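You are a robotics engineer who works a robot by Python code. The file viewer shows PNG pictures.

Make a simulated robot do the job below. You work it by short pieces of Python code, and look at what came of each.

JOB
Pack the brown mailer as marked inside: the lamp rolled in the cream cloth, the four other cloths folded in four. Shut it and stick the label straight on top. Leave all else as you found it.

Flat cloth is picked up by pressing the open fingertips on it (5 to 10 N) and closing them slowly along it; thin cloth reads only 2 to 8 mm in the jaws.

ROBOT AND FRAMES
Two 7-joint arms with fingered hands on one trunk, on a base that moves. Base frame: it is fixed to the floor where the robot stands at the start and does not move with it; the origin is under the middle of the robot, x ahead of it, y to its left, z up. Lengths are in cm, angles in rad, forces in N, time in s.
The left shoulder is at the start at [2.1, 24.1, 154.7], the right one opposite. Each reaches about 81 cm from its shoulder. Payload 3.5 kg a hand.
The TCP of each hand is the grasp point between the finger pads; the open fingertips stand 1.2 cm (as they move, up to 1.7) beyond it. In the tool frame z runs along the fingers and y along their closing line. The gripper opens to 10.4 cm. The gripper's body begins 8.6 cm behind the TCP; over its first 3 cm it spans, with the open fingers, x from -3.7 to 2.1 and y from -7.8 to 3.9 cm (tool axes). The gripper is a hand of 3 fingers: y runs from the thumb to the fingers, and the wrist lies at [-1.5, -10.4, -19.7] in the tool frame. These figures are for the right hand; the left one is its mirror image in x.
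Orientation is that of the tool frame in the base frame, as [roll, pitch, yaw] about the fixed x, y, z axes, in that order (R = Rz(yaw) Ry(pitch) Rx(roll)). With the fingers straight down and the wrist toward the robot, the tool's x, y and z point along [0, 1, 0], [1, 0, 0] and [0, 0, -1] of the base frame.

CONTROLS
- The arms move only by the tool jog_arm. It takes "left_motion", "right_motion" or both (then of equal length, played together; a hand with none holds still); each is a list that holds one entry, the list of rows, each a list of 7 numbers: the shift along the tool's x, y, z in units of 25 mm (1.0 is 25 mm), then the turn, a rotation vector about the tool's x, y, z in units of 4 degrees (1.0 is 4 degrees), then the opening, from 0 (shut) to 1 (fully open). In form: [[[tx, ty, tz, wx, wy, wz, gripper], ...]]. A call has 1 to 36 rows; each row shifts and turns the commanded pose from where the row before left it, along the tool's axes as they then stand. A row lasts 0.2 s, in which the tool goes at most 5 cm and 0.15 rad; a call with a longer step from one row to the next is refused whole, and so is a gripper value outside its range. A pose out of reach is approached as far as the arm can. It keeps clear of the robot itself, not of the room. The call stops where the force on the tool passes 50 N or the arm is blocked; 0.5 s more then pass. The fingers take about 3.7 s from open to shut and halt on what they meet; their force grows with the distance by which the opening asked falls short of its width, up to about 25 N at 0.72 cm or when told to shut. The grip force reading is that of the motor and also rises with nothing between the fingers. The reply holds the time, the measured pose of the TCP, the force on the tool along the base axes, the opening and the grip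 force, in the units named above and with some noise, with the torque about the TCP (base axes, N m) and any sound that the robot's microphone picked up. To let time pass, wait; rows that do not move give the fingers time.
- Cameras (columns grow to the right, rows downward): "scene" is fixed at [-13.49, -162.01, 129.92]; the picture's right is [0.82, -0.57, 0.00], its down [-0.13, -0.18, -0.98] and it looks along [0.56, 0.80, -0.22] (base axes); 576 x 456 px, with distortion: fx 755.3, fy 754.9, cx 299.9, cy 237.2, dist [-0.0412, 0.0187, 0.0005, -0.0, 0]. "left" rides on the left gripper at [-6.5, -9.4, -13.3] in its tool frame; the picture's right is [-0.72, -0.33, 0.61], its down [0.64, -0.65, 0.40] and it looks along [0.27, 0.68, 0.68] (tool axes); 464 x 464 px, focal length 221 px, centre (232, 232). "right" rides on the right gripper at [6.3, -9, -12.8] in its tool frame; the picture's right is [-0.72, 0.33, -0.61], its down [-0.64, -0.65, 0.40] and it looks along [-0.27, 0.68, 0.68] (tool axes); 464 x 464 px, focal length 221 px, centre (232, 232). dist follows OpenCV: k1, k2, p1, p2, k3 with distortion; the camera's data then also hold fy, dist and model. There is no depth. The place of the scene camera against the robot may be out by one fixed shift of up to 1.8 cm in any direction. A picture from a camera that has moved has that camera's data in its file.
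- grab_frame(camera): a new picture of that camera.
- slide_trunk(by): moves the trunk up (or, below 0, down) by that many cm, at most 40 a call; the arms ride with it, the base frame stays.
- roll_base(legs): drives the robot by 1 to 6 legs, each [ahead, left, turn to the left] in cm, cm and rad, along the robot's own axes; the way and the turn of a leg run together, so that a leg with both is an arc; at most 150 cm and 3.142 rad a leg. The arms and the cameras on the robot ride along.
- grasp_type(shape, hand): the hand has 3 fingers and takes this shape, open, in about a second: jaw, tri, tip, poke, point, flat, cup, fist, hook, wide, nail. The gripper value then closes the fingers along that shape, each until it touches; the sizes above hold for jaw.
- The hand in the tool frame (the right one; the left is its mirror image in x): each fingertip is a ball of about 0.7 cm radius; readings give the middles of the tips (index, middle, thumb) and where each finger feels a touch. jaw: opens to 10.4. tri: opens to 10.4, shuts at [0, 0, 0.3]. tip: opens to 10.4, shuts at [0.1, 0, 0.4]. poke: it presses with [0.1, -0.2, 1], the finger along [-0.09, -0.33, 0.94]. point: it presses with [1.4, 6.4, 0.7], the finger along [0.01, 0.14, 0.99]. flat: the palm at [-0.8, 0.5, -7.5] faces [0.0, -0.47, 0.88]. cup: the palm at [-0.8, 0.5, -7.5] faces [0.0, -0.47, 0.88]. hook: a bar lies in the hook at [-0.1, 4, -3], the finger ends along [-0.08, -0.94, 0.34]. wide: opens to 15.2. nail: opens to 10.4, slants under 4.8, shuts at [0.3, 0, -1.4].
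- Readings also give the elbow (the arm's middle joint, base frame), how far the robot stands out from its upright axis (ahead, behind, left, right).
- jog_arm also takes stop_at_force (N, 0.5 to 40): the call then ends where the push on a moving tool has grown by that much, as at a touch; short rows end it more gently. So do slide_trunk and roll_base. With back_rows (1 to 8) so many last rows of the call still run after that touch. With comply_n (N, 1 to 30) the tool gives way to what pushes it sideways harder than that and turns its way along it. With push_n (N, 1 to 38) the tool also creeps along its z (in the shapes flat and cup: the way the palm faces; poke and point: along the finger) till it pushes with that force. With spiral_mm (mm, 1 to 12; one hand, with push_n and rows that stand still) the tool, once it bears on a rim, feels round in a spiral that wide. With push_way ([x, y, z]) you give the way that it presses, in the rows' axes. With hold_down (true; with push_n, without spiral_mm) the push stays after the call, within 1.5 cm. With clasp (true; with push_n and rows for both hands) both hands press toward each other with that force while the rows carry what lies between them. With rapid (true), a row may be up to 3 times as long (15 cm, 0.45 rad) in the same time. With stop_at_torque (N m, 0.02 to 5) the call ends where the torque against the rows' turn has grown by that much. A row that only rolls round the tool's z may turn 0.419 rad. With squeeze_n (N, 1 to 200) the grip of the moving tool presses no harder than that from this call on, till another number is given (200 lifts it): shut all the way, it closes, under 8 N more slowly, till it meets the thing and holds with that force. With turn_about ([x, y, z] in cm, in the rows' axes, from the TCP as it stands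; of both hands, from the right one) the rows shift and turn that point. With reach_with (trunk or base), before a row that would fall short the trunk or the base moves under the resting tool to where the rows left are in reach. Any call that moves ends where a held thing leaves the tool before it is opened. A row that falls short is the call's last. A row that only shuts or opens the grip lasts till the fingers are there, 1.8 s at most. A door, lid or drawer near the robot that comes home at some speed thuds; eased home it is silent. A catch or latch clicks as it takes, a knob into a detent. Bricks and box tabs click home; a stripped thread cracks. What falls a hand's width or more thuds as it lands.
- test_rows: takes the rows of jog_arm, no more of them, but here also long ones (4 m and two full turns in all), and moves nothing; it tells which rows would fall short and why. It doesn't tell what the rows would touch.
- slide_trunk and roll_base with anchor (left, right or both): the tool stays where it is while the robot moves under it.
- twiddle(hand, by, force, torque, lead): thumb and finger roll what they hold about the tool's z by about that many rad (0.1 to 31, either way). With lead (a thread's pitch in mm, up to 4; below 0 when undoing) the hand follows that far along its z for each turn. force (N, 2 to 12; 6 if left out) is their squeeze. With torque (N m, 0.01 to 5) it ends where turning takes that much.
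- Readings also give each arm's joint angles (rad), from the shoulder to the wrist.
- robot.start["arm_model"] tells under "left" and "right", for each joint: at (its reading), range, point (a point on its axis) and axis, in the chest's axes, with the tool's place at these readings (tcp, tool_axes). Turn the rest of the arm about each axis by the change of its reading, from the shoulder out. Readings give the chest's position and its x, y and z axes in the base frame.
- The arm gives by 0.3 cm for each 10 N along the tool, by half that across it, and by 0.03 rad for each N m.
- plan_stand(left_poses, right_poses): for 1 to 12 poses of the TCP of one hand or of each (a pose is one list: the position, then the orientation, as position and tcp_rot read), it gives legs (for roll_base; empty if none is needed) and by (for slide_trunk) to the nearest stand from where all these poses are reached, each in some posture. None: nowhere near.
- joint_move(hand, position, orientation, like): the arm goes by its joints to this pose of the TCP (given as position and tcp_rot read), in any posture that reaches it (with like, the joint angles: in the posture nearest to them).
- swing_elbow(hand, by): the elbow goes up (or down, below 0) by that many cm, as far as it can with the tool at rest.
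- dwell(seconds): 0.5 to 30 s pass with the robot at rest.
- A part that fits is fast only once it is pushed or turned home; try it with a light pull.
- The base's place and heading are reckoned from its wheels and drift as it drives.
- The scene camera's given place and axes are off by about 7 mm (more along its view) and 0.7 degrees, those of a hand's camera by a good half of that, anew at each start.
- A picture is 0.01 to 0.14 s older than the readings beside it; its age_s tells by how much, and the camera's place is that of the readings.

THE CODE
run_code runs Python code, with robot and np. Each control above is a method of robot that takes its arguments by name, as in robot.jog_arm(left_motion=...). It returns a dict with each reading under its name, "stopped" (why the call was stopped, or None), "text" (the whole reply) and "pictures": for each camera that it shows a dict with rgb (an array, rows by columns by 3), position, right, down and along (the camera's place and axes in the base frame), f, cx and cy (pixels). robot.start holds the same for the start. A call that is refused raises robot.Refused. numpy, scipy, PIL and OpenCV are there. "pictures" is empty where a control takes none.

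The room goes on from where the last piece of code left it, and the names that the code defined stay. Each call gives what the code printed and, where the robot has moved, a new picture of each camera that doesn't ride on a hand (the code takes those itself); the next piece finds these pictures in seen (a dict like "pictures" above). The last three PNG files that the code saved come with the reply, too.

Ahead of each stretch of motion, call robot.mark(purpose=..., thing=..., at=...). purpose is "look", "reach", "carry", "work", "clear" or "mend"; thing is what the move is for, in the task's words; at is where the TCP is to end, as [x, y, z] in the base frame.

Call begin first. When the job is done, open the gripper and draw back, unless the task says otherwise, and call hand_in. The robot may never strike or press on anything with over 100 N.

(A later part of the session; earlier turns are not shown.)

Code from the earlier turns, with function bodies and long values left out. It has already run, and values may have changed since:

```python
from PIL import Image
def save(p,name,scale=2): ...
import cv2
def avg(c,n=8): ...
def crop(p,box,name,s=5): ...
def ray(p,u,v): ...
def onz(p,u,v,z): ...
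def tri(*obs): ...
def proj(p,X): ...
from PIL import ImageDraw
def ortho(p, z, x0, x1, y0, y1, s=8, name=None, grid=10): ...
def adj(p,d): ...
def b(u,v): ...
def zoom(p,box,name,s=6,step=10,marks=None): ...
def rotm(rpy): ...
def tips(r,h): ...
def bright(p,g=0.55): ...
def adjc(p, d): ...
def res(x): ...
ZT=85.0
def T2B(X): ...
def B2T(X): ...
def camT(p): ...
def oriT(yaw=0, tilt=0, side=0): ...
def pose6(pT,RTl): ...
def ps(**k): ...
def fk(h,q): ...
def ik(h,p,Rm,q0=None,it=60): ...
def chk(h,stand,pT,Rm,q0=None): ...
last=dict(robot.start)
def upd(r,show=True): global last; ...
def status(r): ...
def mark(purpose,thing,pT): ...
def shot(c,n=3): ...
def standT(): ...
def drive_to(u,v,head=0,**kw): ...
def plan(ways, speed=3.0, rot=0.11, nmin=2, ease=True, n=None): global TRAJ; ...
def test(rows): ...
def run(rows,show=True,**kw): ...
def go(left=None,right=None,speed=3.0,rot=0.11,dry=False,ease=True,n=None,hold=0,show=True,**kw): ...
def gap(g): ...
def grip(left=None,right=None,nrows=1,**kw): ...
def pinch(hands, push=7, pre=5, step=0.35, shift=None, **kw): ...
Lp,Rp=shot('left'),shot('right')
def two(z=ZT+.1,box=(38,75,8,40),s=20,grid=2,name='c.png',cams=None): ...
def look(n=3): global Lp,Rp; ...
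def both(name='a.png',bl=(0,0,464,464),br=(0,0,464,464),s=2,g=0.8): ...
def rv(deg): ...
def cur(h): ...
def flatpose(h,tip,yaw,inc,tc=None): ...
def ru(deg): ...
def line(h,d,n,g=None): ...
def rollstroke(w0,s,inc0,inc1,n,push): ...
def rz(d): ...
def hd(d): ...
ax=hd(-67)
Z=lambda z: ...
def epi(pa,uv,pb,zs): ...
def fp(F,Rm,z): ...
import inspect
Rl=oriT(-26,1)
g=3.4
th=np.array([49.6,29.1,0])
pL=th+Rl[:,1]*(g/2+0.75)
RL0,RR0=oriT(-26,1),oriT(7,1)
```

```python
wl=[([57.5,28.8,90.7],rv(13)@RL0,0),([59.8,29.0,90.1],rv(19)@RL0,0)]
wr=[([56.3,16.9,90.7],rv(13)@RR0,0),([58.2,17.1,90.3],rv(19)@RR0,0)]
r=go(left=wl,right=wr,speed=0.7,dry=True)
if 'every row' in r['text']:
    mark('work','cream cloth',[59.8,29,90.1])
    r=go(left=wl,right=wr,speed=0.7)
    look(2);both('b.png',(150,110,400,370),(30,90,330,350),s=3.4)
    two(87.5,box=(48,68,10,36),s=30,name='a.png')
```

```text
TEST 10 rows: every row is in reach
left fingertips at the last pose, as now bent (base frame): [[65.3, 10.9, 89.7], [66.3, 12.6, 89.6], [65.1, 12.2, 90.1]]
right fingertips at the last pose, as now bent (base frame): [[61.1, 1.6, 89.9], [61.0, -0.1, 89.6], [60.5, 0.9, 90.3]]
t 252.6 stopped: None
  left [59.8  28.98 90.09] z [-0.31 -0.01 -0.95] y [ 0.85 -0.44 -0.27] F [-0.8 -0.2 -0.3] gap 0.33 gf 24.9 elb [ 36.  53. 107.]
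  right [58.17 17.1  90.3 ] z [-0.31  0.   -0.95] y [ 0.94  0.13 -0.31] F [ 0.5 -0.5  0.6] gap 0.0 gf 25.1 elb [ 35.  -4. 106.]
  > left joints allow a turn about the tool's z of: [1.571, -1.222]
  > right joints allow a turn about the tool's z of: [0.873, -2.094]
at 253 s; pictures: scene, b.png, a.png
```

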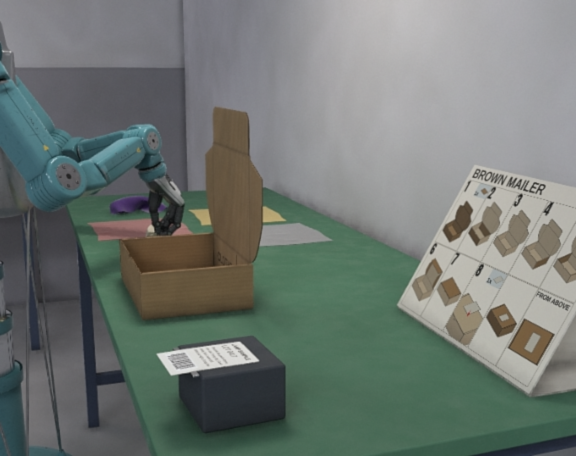

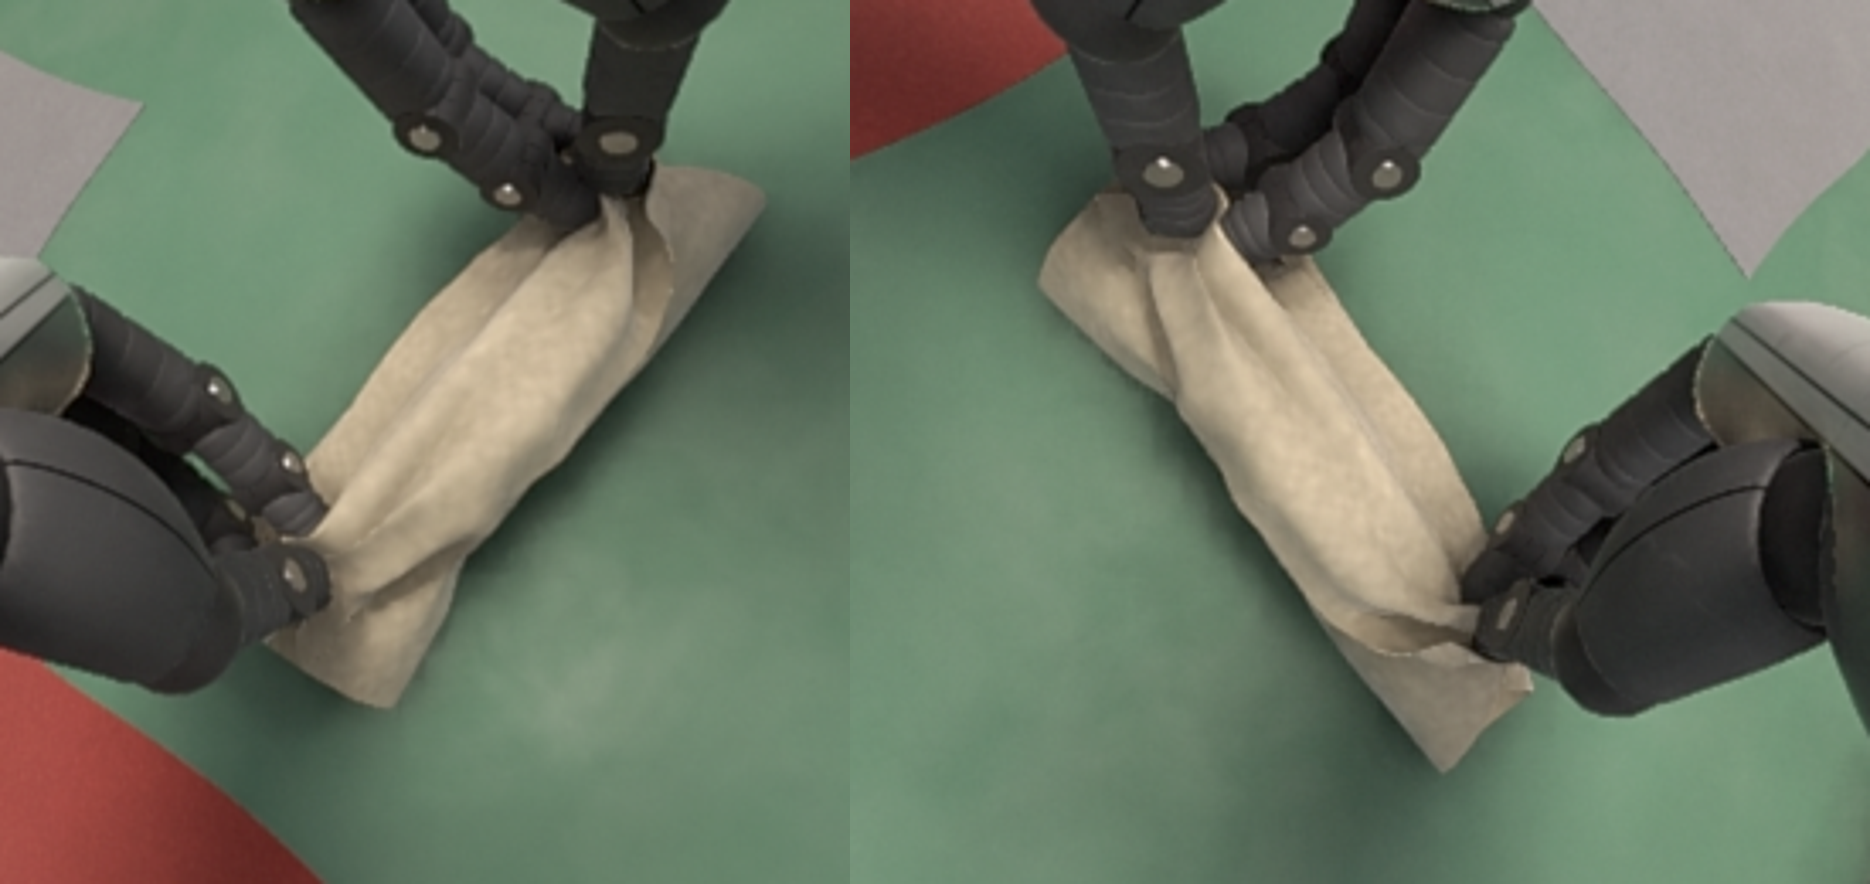

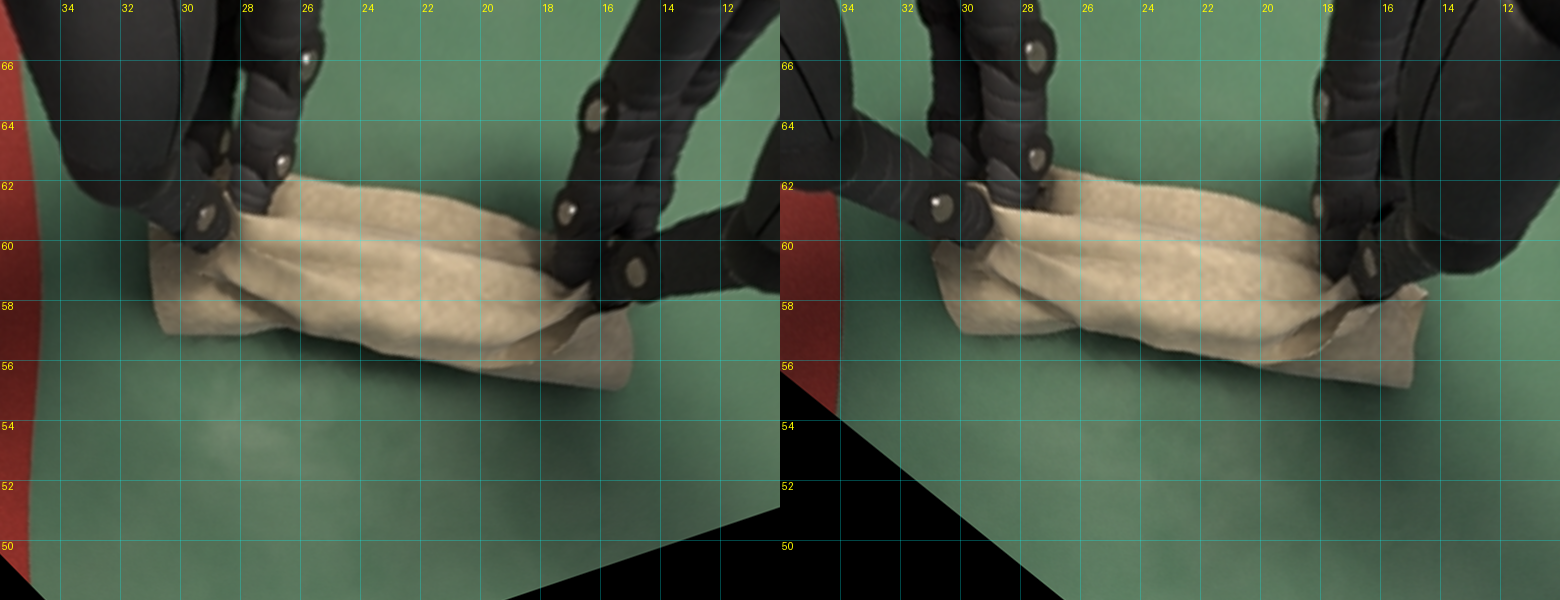

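```python
wl=[([61.6,29.1,89.0],rv(22)@RL0,0),([62.6,29.1,87.4],rv(24)@RL0,0)]
wr=[([59.9,17.1,89.2],rv(22)@RR0,0),([60.9,17.1,87.5],rv(24)@RR0,0)]
r=go(left=wl,right=wr,speed=0.5,dry=True)
if 'every row' in r['text']:
    mark('work','cream cloth',[62.6,29.1,87.4])
    r=go(left=wl,right=wr,speed=0.5,stop_at_force=5)
    look(2);both('b.png',(150,110,400,370),(30,90,330,350),s=3.4)
    two(87.5,box=(48,68,10,36),s=30,name='a.png')
```

```text
TEST 11 rows: every row is in reach
left fingertips at the last pose, as now bent (base frame): [[68.0, 10.4, 86.9], [69.0, 12.0, 86.8], [67.8, 11.6, 87.4]]
right fingertips at the last pose, as now bent (base frame): [[63.8, 0.9, 86.9], [63.6, -0.8, 86.8], [63.2, 0.2, 87.5]]
t 255.3 stopped: None
  left [62.53 29.13 87.38] z [-0.39 -0.01 -0.92] y [ 0.83 -0.43 -0.35] F [-0.5 -0.7  0.2] gap 0.33 gf 25.2 elb [ 39.  51. 109.]
  right [60.92 17.18 87.44] z [-0.39  0.01 -0.92] y [ 0.91  0.12 -0.39] F [1.  0.4 0.7] gap 0.0 gf 24.7 elb [ 38.  -3. 108.]
  > left joints allow a turn about the tool's z of: [0.873, -1.571]
  > right joints allow a turn about the tool's z of: [1.396, -1.396]
at 255 s; pictures: scene, b.png, a.png
```

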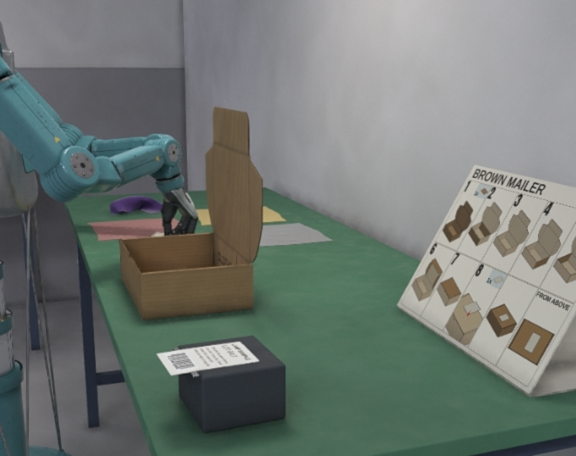

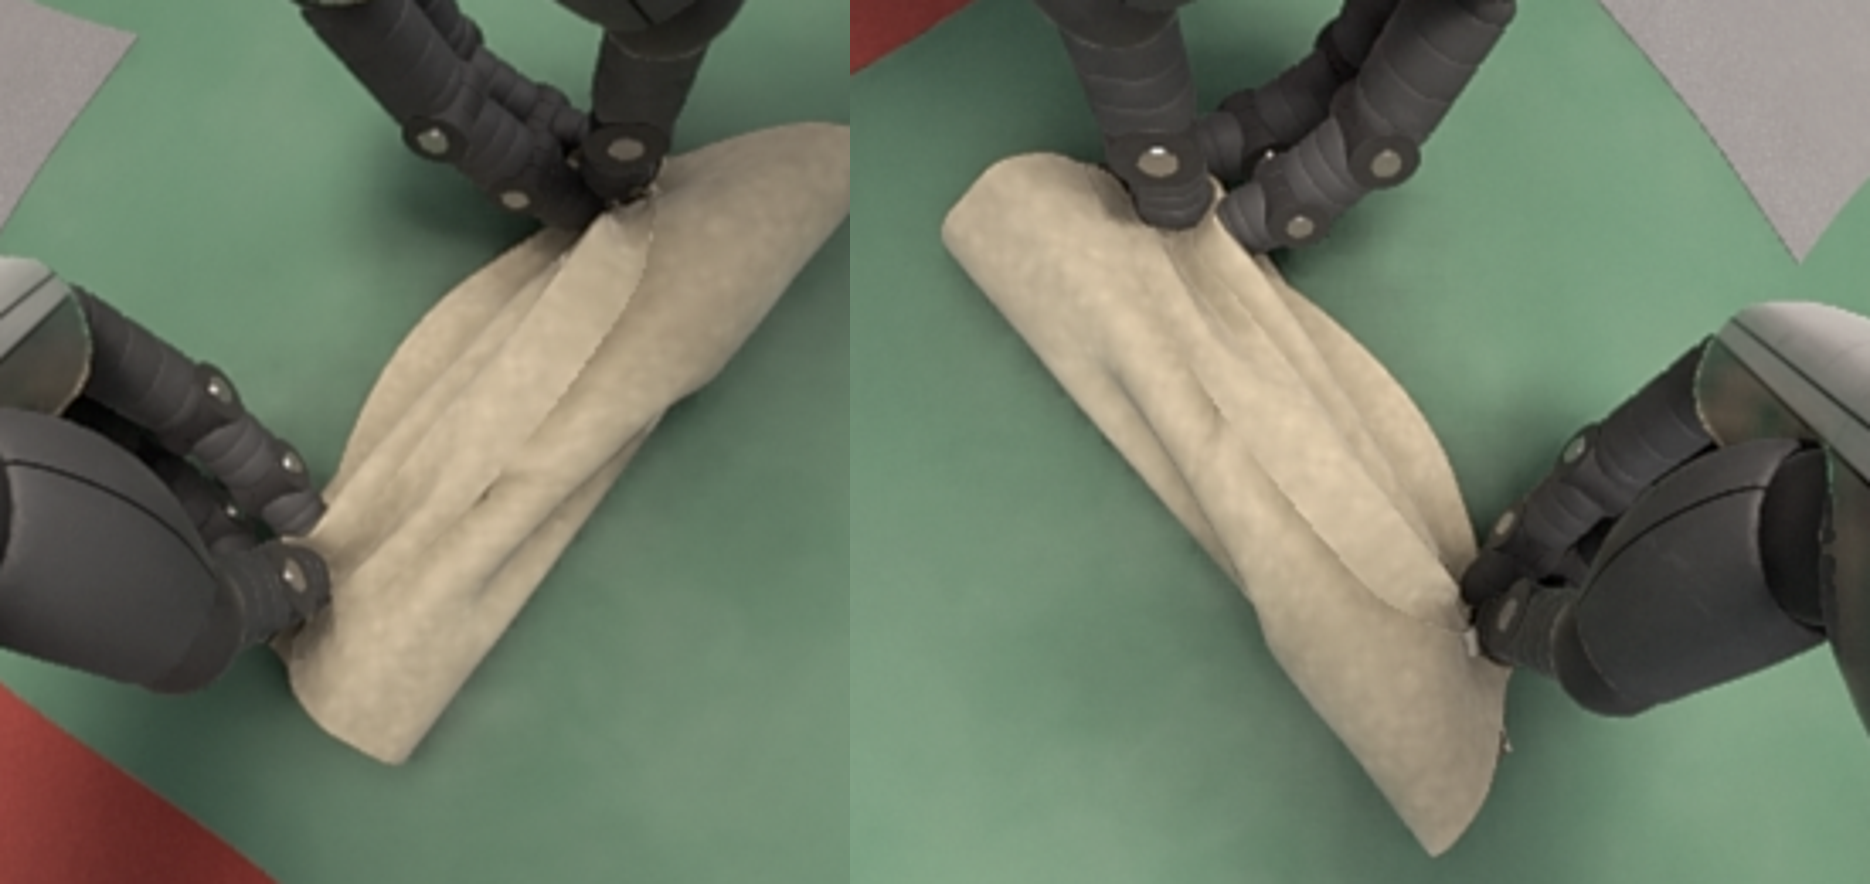

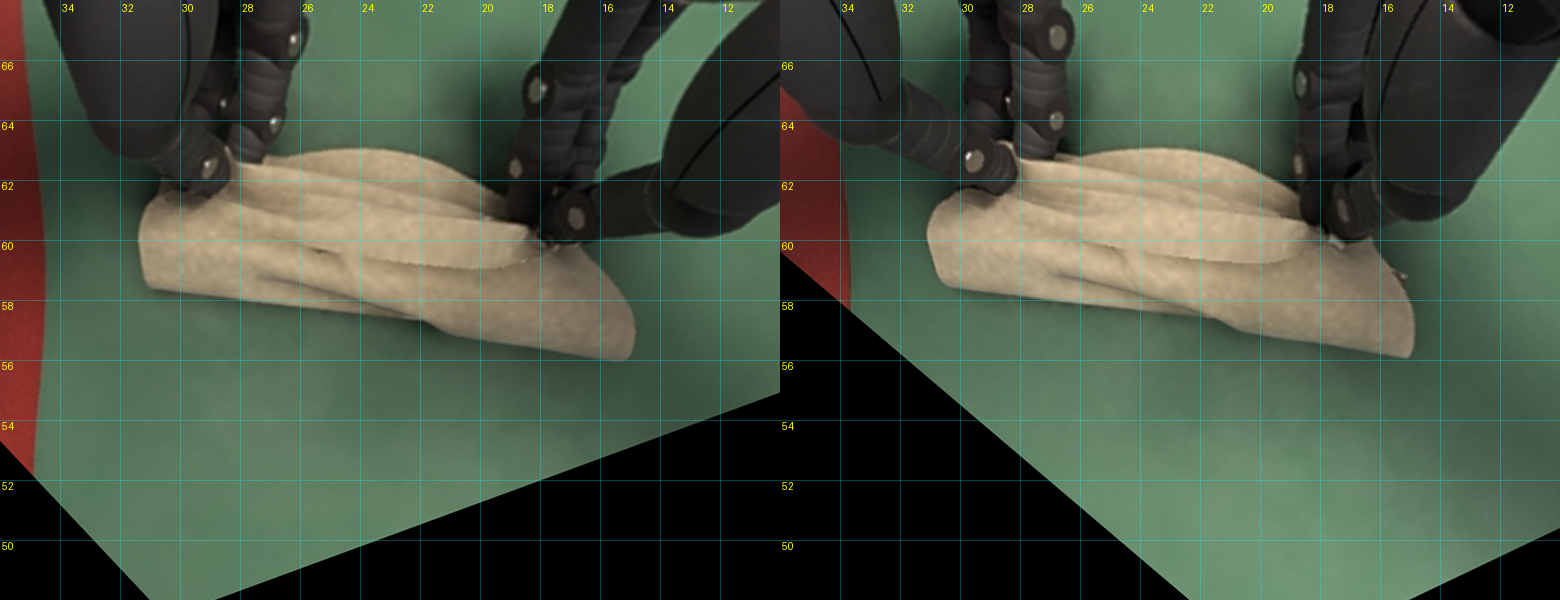

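```python
pl,Rl=cur('left');pr,Rr=cur('right')
g=1.8
wl=[(pl+Rl[:,1]*0.9,Rl,gap(g)),(pl+Rl[:,1]*0.9+[1.3,0,0.5],rv(20)@RL0,gap(g)),(pl+[1.5,0.3,4.5],rv(10)@RL0,gap(g))]
wr=[(pr+Rr[:,1]*0.9,Rr,gap(g)),(pr+Rr[:,1]*0.9+[1.3,0,0.5],rv(20)@RR0,gap(g)),(pr+[1.5,-0.3,4.5],rv(10)@RR0,gap(g))]
mark('clear','cream cloth',pl+[1.5,0.3,4.5])
r=go(left=wl[:1],right=wr[:1],n=5,ease=False,hold=1)
r=go(left=wl[1:],right=wr[1:],speed=0.9)
look(2);both('b.png',(170,130,420,420),(10,90,330,380),s=3.2)
two(87,box=(50,70,10,36),s=30,name='a.png')
```

```text
t 256.8 stopped: None
  left [63.31 28.78 87.07] z [-0.39 -0.01 -0.92] y [ 0.83 -0.43 -0.35] F [-0.6 -0.4 -0.3] gap 1.66 gf 0.1 elb [ 39.  50. 109.]
  right [61.75 17.2  87.12] z [-0.39  0.01 -0.92] y [ 0.91  0.12 -0.39] F [ 1.  -0.6  0.7] gap 1.62 gf 0.2 elb [ 38.  -3. 108.]
  > left joints allow a turn about the tool's z of: [0.873, -0.698]
  > right joints allow a turn about the tool's z of: [1.222, -1.396]
t 258.9 stopped: None
  left [64.05 29.45 91.85] z [-0.16 -0.01 -0.99] y [ 0.89 -0.44 -0.14] F [ 0.3  0.2 -0.1] gap 1.66 gf 0.0 elb [ 37.  53. 108.]
  right [62.39 16.93 91.95] z [-0.16 -0.   -0.99] y [ 0.98  0.12 -0.16] F [0.9 0.4 0.1] gap 1.64 gf 0.1 elb [ 36.  -5. 107.]
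  > left joints allow a turn about the tool's z of: [1.571, -1.396]
  > right joints allow a turn about the tool's z of: [1.222, -2.094]
at 259 s; pictures: scene, b.png, a.png
```

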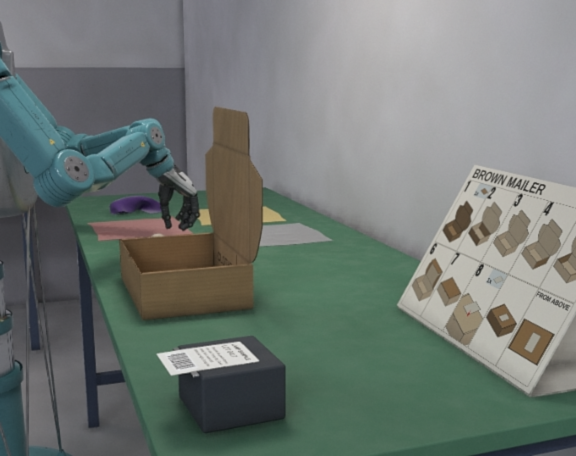

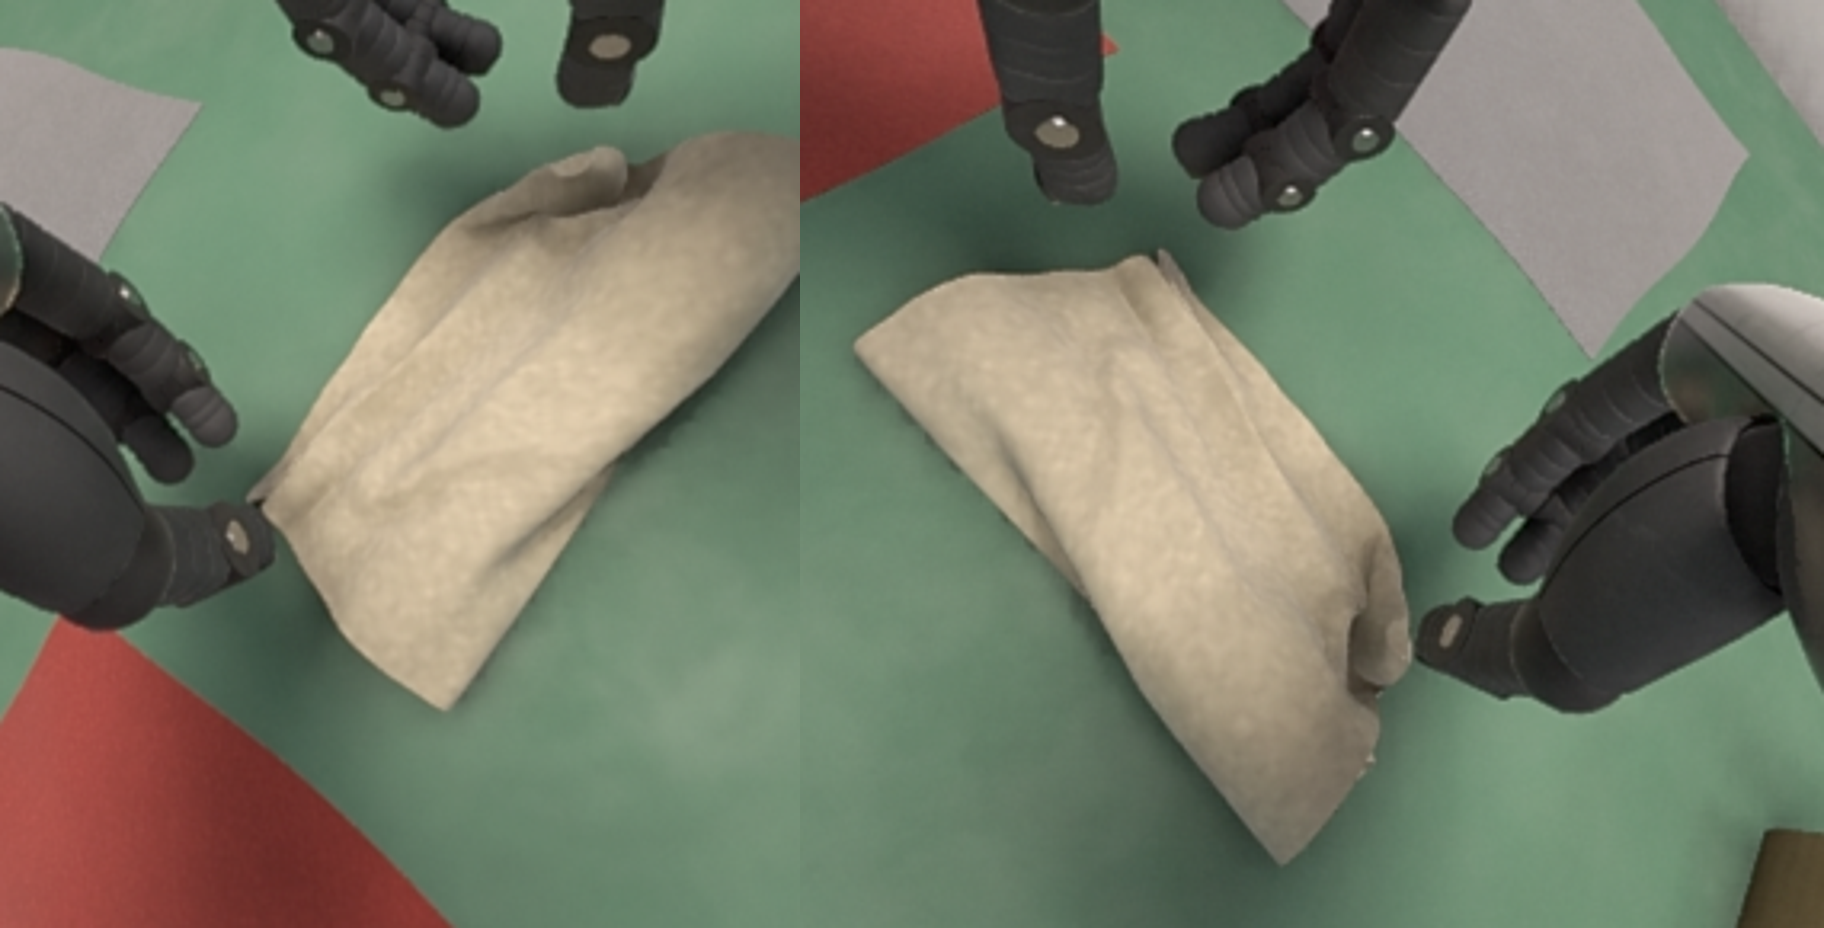

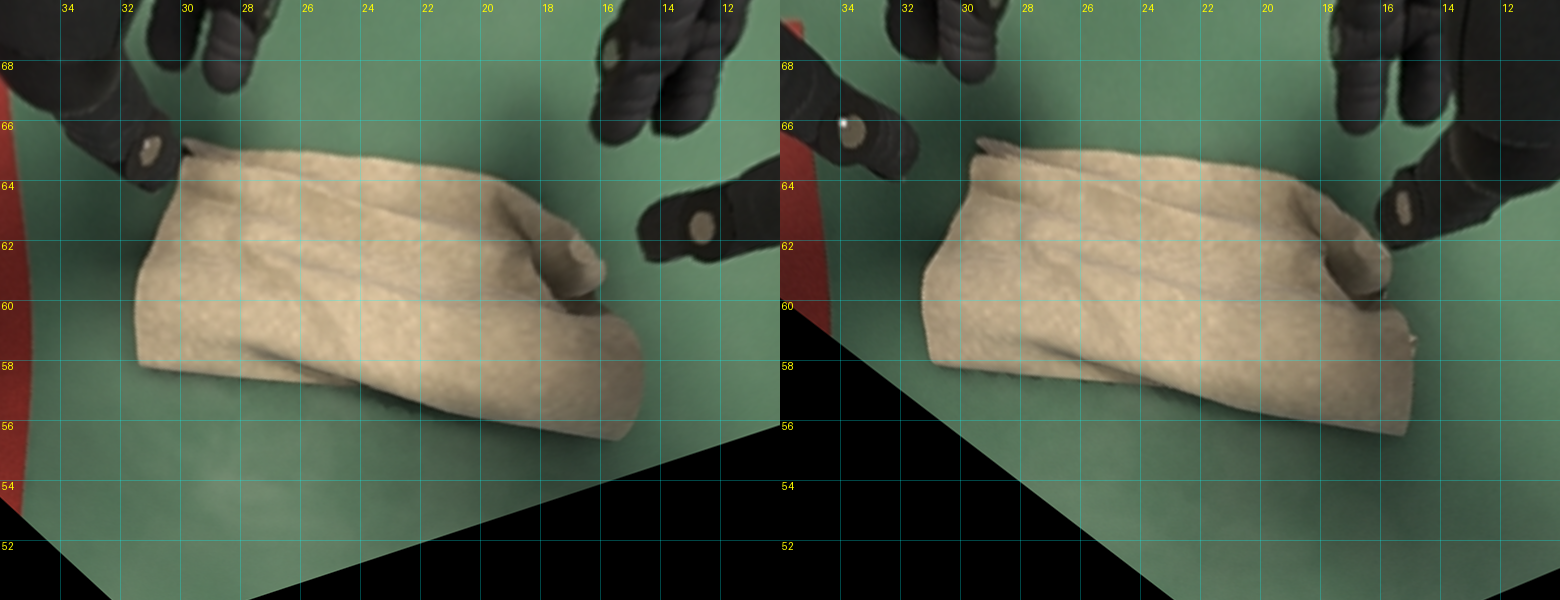

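```python
from scipy import ndimage as ndi
import matplotlib; matplotlib.use('Agg'); import matplotlib.pyplot as plt
def warp(p,z,box,s):
    x0,x1,y0,y1=box
    xs=np.arange(x1,x0,-1/s); ys=np.arange(y1,y0,-1/s)
    X,Y=np.meshgrid(xs,ys,indexing='ij')
    pts=np.stack([X.ravel(),Y.ravel(),np.full(X.size,z)],1);uv=proj(p,pts)
    return cv2.remap(p['rgb'].astype(np.float32).mean(2),uv[:,0].reshape(X.shape).astype(np.float32),uv[:,1].reshape(X.shape).astype(np.float32),cv2.INTER_CUBIC)
def hmap(A,B,box,zs,s=10,sig=6,hp=5):
    C=[]
    for z in zs:
        a,b=warp(A,z,box,s),warp(B,z,box,s)
        a=a-ndi.gaussian_filter(a,hp);b=b-ndi.gaussian_filter(b,hp)
        G=lambda x:ndi.gaussian_filter(x,sig)
        C.append(G(a*b)/np.sqrt(G(a*a)*G(b*b)+1e-6))
    C=np.array(C);return zs[C.argmax(0)],C.max(0)
look(8)
box=(53,68,12,34);H,Cm=hmap(Lp,Rp,box,np.arange(84.5,90.5,0.1),sig=5,hp=4)
fig,ax=plt.subplots(1,2,figsize=(16,6))
im=ax[0].imshow(np.where(Cm>0.45,H,np.nan),extent=(box[3],box[2],box[0],box[1]),cmap='turbo');plt.colorbar(im,ax=ax[0])
ax[1].imshow(warp(Lp,87.3,box,10),extent=(box[3],box[2],box[0],box[1]),cmap='gray');plt.tight_layout();plt.savefig('a.png')
```

```text
Traceback (most recent call last):
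  File "code91", line 2, in <module>
    import matplotlib; matplotlib.use('Agg'); import matplotlib.pyplot as plt
    ^^^^^^^^^^^^^^^^^
ModuleNotFoundError: No module named 'matplotlib'
at 259 s; pictures: none, as the robot has not moved
```

```python
from scipy import ndimage as ndi
def warp(p,z,box,s):
    x0,x1,y0,y1=box
    xs=np.arange(x1,x0,-1/s); ys=np.arange(y1,y0,-1/s)
    X,Y=np.meshgrid(xs,ys,indexing='ij')
    pts=np.stack([X.ravel(),Y.ravel(),np.full(X.size,z)],1);uv=proj(p,pts)
    return cv2.remap(p['rgb'].astype(np.float32).mean(2),uv[:,0].reshape(X.shape).astype(np.float32),uv[:,1].reshape(X.shape).astype(np.float32),cv2.INTER_CUBIC)
def hmap(A,B,box,zs,s=10,sig=6,hp=5):
    C=[]
    for z in zs:
        a,b=warp(A,z,box,s),warp(B,z,box,s)
        a=a-ndi.gaussian_filter(a,hp);b=b-ndi.gaussian_filter(b,hp)
        G=lambda x:ndi.gaussian_filter(x,sig)
        C.append(G(a*b)/np.sqrt(G(a*a)*G(b*b)+1e-6))
    C=np.array(C);return zs[C.argmax(0)],C.max(0)
def showH(H,Cm,box,z0,z1,name='a.png',s=10,k=4,thr=0.45,step=2):
    im=cv2.applyColorMap((np.clip((H-z0)/(z1-z0),0,1)*255).astype(np.uint8),cv2.COLORMAP_TURBO)[:,:,::-1].copy();im[Cm<thr]=40
    im=Image.fromarray(im).resize((im.shape[1]*k,im.shape[0]*k),Image.NEAREST);d=ImageDraw.Draw(im)
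    for u in np.arange(np.ceil(box[0])+1,box[1],step/2):
        for v in np.arange(np.ceil(box[2])+1,box[3],step):
            i,j=int((box[1]-u)*s),int((box[3]-v)*s)
            if Cm[i,j]>thr: d.text((j*k-10,i*k-5),'%.1f'%(H[i,j]-ZT),fill=(255,255,255))
        d.text((2,(box[1]-u)*s*k-5),'%g'%u,fill=(255,255,0))
    for v in np.arange(np.ceil(box[2])+1,box[3],step): d.text(((box[3]-v)*s*k-6,2),'%g'%v,fill=(255,255,0))
    im.save(name)
look(8)
box=(53,68,12,34);H,Cm=hmap(Lp,Rp,box,np.arange(84.5,90.5,0.1),sig=5,hp=4)
showH(H,Cm,box,85,89.5,k=6)
```

```text
at 259 s; pictures: a.png
```

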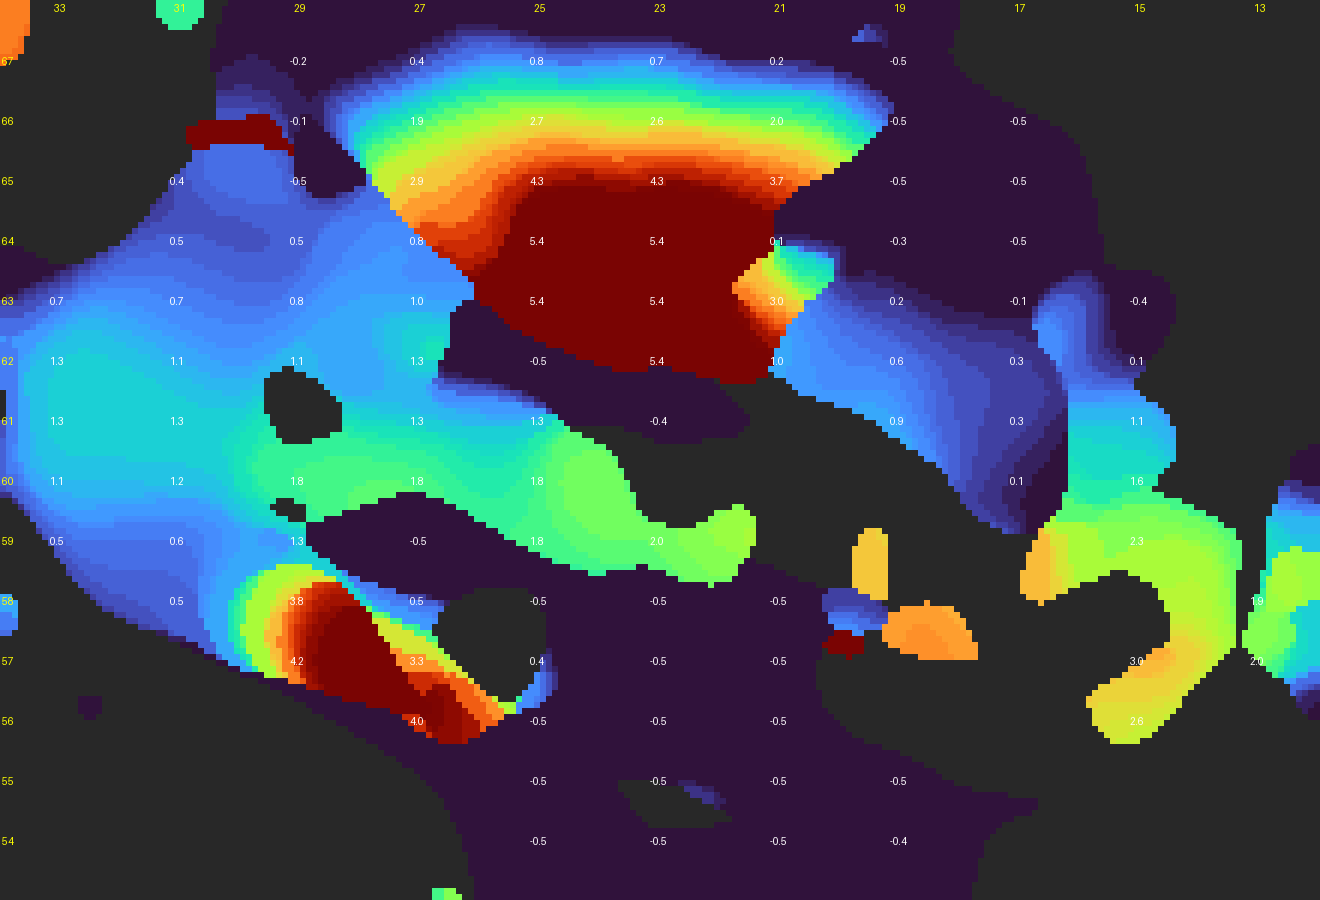

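```python
def prep(p,maskf,er=2,hp=2.0):
    rgb=p['rgb'].astype(np.float32);m=ndi.binary_erosion(maskf(rgb),iterations=er).astype(np.float32)
    g=np.log(rgb.mean(2)+1);lo=ndi.gaussian_filter(g*m,hp)/(ndi.gaussian_filter(m,hp)+1e-6)
    d=(g-lo)*m;sd=np.sqrt(ndi.gaussian_filter(d*d,3)/(ndi.gaussian_filter(m,3)+1e-6))
    q=dict(p);q['rgb']=np.repeat((d/(sd+0.004))[:,:,None],3,2);return q
def hmap2(A,B,box,zs,s=10,sig=6):
    C=[];G=lambda x:ndi.gaussian_filter(x,sig)
    for z in zs:
        a,b=warp(A,z,box,s),warp(B,z,box,s)
        C.append(G(a*b)/np.sqrt((G(a*a)+.05)*(G(b*b)+.05)))
    C=np.array(C);return zs[C.argmax(0)],C.max(0)
cream=lambda c:(c[...,0]>c[...,1]*1.02)&(c[...,1]>c[...,0]*0.75)&(c[...,2]<c[...,0]*0.9)&(c.mean(2)>70)
H,Cm=hmap2(prep(Lp,cream),prep(Rp,cream),box,np.arange(84.5,89.5,0.05),sig=4.5)
showH(H,Cm,box,85,89.5,k=6,thr=0.3,step=1.5)
```

```text
at 259 s; pictures: a.png
```

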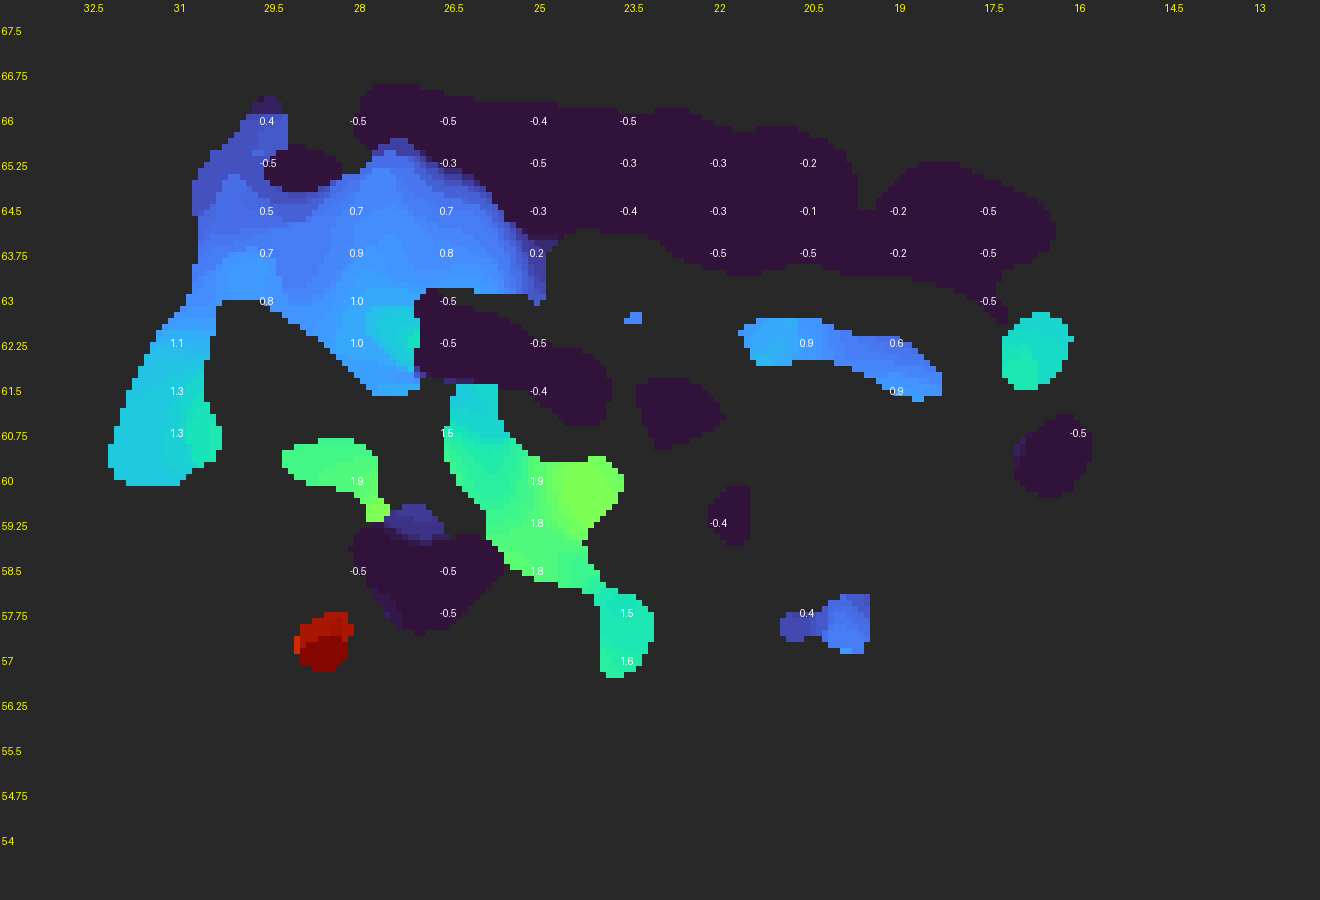

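```python
A,B=prep(Lp,cream,hp=2.5),prep(Rp,cream,hp=2.5)
res=[]
for du in np.arange(-0.5,0.51,0.1):
    B2=dict(B);B2['position']=B['position']+[du,0,0]
    H,Cm=hmap2(A,B2,(57,65,17,30),np.arange(85,89.2,0.1),sig=5);res.append((Cm.mean(),du));print(round(du,2),Cm.mean().round(3))
du=max(res)[1];B2=dict(B);B2['position']=B['position']+[du,0,0]
H,Cm=hmap2(A,B2,box,np.arange(84.9,89.5,0.05),sig=4.5)
showH(H,Cm,box,85,89.5,k=6,thr=0.25,step=1.5)
```

```text
-0.5 0.108
-0.4 0.167
-0.3 0.348
-0.2 0.686
-0.1 0.678
-0.0 0.321
0.1 0.137
0.2 0.09
0.3 0.075
0.4 0.088
0.5 0.11
at 259 s; pictures: a.png
```

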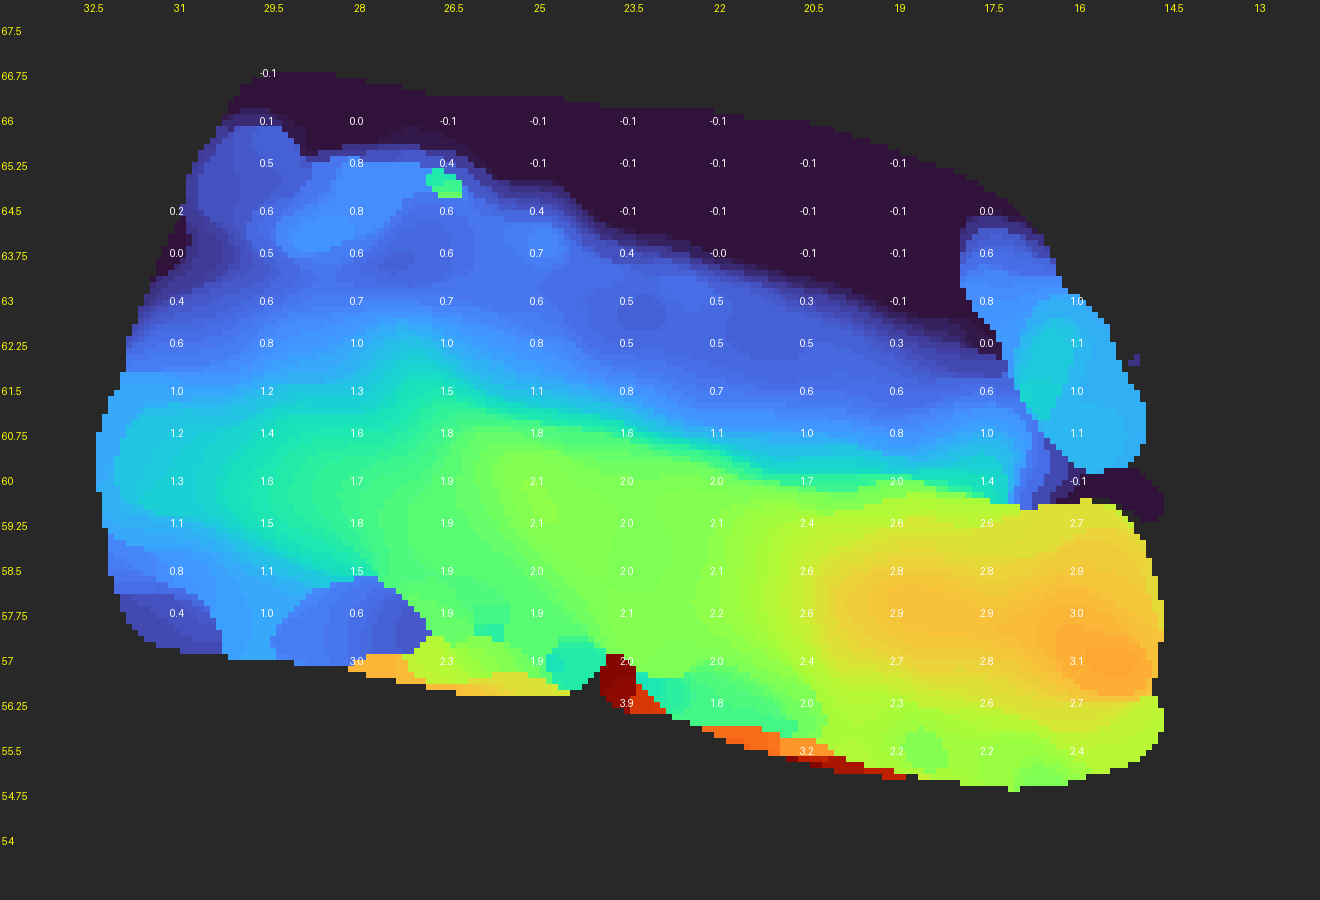

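```python
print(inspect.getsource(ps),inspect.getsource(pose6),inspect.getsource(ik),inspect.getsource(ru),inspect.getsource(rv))
print(last['chest position'],standT())
ch=B2T(last['chest position']);print(ch)
q0=np.array(last['right_joint_angles']) if 'right_joint_angles' in last else None
print([k for k in last.keys()])
print(robot.start['arm_model']['right'])
```

```text
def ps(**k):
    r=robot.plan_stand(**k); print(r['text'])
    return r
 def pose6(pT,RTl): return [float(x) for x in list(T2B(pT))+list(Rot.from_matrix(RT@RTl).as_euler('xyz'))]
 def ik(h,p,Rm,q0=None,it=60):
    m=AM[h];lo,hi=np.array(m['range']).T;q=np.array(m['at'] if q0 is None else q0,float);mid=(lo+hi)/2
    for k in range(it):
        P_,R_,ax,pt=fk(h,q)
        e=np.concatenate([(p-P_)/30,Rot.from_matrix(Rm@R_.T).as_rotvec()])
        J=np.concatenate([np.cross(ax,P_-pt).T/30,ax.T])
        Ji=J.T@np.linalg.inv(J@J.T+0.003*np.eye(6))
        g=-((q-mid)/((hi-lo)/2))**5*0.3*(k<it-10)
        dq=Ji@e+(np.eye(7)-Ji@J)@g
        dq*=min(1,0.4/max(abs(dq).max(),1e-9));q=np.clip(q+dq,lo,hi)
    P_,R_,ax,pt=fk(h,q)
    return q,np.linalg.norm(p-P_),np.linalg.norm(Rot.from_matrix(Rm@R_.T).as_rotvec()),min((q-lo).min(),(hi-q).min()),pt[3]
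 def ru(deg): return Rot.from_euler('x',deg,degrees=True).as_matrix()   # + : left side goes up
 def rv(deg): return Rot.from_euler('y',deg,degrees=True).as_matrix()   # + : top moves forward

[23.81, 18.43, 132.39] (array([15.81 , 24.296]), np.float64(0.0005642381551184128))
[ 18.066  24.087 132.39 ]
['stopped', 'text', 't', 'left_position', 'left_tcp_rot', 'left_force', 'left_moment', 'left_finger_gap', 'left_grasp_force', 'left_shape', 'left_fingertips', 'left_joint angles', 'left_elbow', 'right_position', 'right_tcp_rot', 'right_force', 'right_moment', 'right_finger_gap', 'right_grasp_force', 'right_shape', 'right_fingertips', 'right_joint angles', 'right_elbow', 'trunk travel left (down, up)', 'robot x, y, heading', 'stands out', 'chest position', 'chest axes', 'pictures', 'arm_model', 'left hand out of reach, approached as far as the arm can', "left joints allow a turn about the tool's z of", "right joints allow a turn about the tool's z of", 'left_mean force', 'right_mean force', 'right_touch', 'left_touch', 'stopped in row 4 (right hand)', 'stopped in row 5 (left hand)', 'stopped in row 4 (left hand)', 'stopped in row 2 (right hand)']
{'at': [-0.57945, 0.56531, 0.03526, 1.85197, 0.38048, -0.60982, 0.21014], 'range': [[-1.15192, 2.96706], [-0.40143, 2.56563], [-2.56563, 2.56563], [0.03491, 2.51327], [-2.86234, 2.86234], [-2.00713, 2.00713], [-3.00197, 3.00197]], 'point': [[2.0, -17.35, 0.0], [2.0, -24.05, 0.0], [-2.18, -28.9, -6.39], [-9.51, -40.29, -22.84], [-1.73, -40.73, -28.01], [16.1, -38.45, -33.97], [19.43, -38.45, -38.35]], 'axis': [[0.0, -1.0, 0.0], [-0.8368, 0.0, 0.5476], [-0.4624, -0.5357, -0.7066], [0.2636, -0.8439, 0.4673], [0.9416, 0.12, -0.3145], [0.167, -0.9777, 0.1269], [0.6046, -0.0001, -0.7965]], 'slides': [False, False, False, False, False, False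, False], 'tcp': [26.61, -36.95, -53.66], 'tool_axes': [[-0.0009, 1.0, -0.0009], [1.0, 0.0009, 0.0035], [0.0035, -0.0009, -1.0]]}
at 259 s; pictures: none, as the robot has not moved
```

```python
qR=np.array(last['right_joint angles']);qL=np.array(last['left_joint angles'])
Rg=oriT(-11,0)
for yaw,tl in((90,-35),(90,-20),(90,0),(-90,0),(-90,-10)):
    print(yaw,tl);chk('right',ch,[57.2,-26,87.5],oriT(yaw,tl),qR)
for dv in (-15,-25,-35):
    print('dv',dv);chk('right',ch+[0,dv,0],[57.2,-26,87.5],oriT(90,-35),qR)
r=ps(right_poses=[pose6([57.2,-26,87.5],oriT(90,-35)),pose6([57.2,-28,100],oriT(90,-20))])
print('--- far cloths')
r=ps(left_poses=[pose6([91,39,85.8],oriT(0))],right_poses=[pose6([91,19,85.8],oriT(0))])
print('--- second fold in the box')
r=ps(left_poses=[pose6([60,-19,87],oriT(-90)),pose6([60,-2,107],oriT(-90))],right_poses=[pose6([52,-19,87],oriT(90)),pose6([52,-2,107],oriT(90))])
```

```text
90 -35
right [57.2, -26, 87.5] err 0.0 0.00 margin 0.79 [ 0.71  1.03 -1.03  1.24  1.29 -1.22 -1.43] elbow [ 33. -25. 120.]
90 -20
right [57.2, -26, 87.5] err 0.0 0.00 margin 0.71 [ 0.67  0.99 -0.87  1.02  1.55 -1.29 -1.75] elbow [ 33. -24. 119.]
90 0
right [57.2, -26, 87.5] err 0.3 0.01 margin 0.16 [ 0.9   0.73 -0.66  0.2   1.56 -1.6  -2.32] elbow [ 40. -19. 119.]
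-90 0
right [57.2, -26, 87.5] err 0.0 0.00 margin 0.38 [ 0.19  0.36  0.11  1.5  -0.3  -1.62  1.37] elbow [ 28. -11. 105.]
-90 -10
right [57.2, -26, 87.5] err 0.0 0.00 margin 0.40 [ 0.23  0.75 -0.24  1.47  0.31 -1.61  1.67] elbow [ 28. -20. 111.]
dv -15
right [57.2, -26, 87.5] err 0.0 0.00 margin 0.74 [ 0.81  0.89 -1.23  1.54  1.14 -1.27 -0.95] elbow [ 36. -37. 119.]
dv -25
right [57.2, -26, 87.5] err 0.0 0.00 margin 0.69 [ 0.9   0.71 -1.37  1.58  1.08 -1.31 -0.69] elbow [ 40. -42. 117.]
dv -35
right [57.2, -26, 87.5] err 0.0 0.00 margin 0.67 [ 0.97  0.46 -1.47  1.5   1.06 -1.34 -0.51] elbow [ 44. -46. 117.]
legs: [[7.5, 0.0, 0.0]]
by: 0.0
--- far cloths
legs: [[15.0, 7.5, 0.0]]
by: -10.0
--- second fold in the box
legs: [[7.5, -37.5, 0.0]]
by: 0.0
at 259 s; pictures: scene
```

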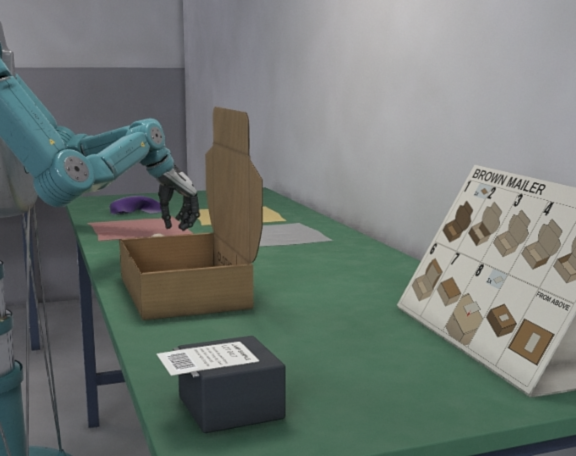

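```python
Rg=oriT(-11,1);pg=np.array([59.15,24.0,86.55])
wl=[([61,38,95],oriT(-14,-3),gap(3)),([58,43,96],oriT(-5,0),gap(4.5)),([57.5,44,96],oriT(0,0),gap(4.5))]
wr=[([61,20.5,92.5],oriT(-2,-4),gap(3.4)),(pg+[0,0,3.8],Rg,gap(4.6)),(pg+[0,0,2.6],Rg,gap(4.6))]
r=go(left=wl,right=wr,speed=2,dry=True)
if 'every row' in r['text']:
    mark('reach','lamp rolled in the cream cloth',pg)
    r=go(left=wl,right=wr,speed=2)
    look(3);both('b.png',s=2)
    two(87,box=(50,70,10,36),s=30,name='a.png')
    print([B2T(t).round(1) for t in tips(last,'right')])
```

```text
TEST 11 rows: every row is in reach
left fingertips at the last pose, as now bent (base frame): [[68.5, 26.2, 95.6], [69.0, 27.8, 95.6], [65.5, 27.6, 95.7]]
right fingertips at the last pose, as now bent (base frame): [[65.2, 7.3, 88.8], [64.4, 5.7, 88.8], [61.9, 8.2, 88.8]]
t 261.6 stopped: None
  left [57.49 44.06 96.06] z [ 0. -0. -1.] y [ 1. -0.  0.] F [ 0.4  0.2 -0.3] gap 4.32 gf 0.1 elb [ 27.  63. 107.]
  right [59.21 23.99 89.14] z [ 0.02 -0.   -1.  ] y [ 0.98 -0.19  0.02] F [0.6 0.2 0. ] gap 4.42 gf 0.1 elb [ 33.   1. 105.]
  > left joints allow a turn about the tool's z of: [4.014, -1.047]
  > right joints allow a turn about the tool's z of: [0.349, -2.793]
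[array([62.2, 24.1, 88.8]), array([61.9, 22.3, 88.8]), array([56.2, 24.5, 88.8])]
at 262 s; pictures: scene, b.png, a.png
```

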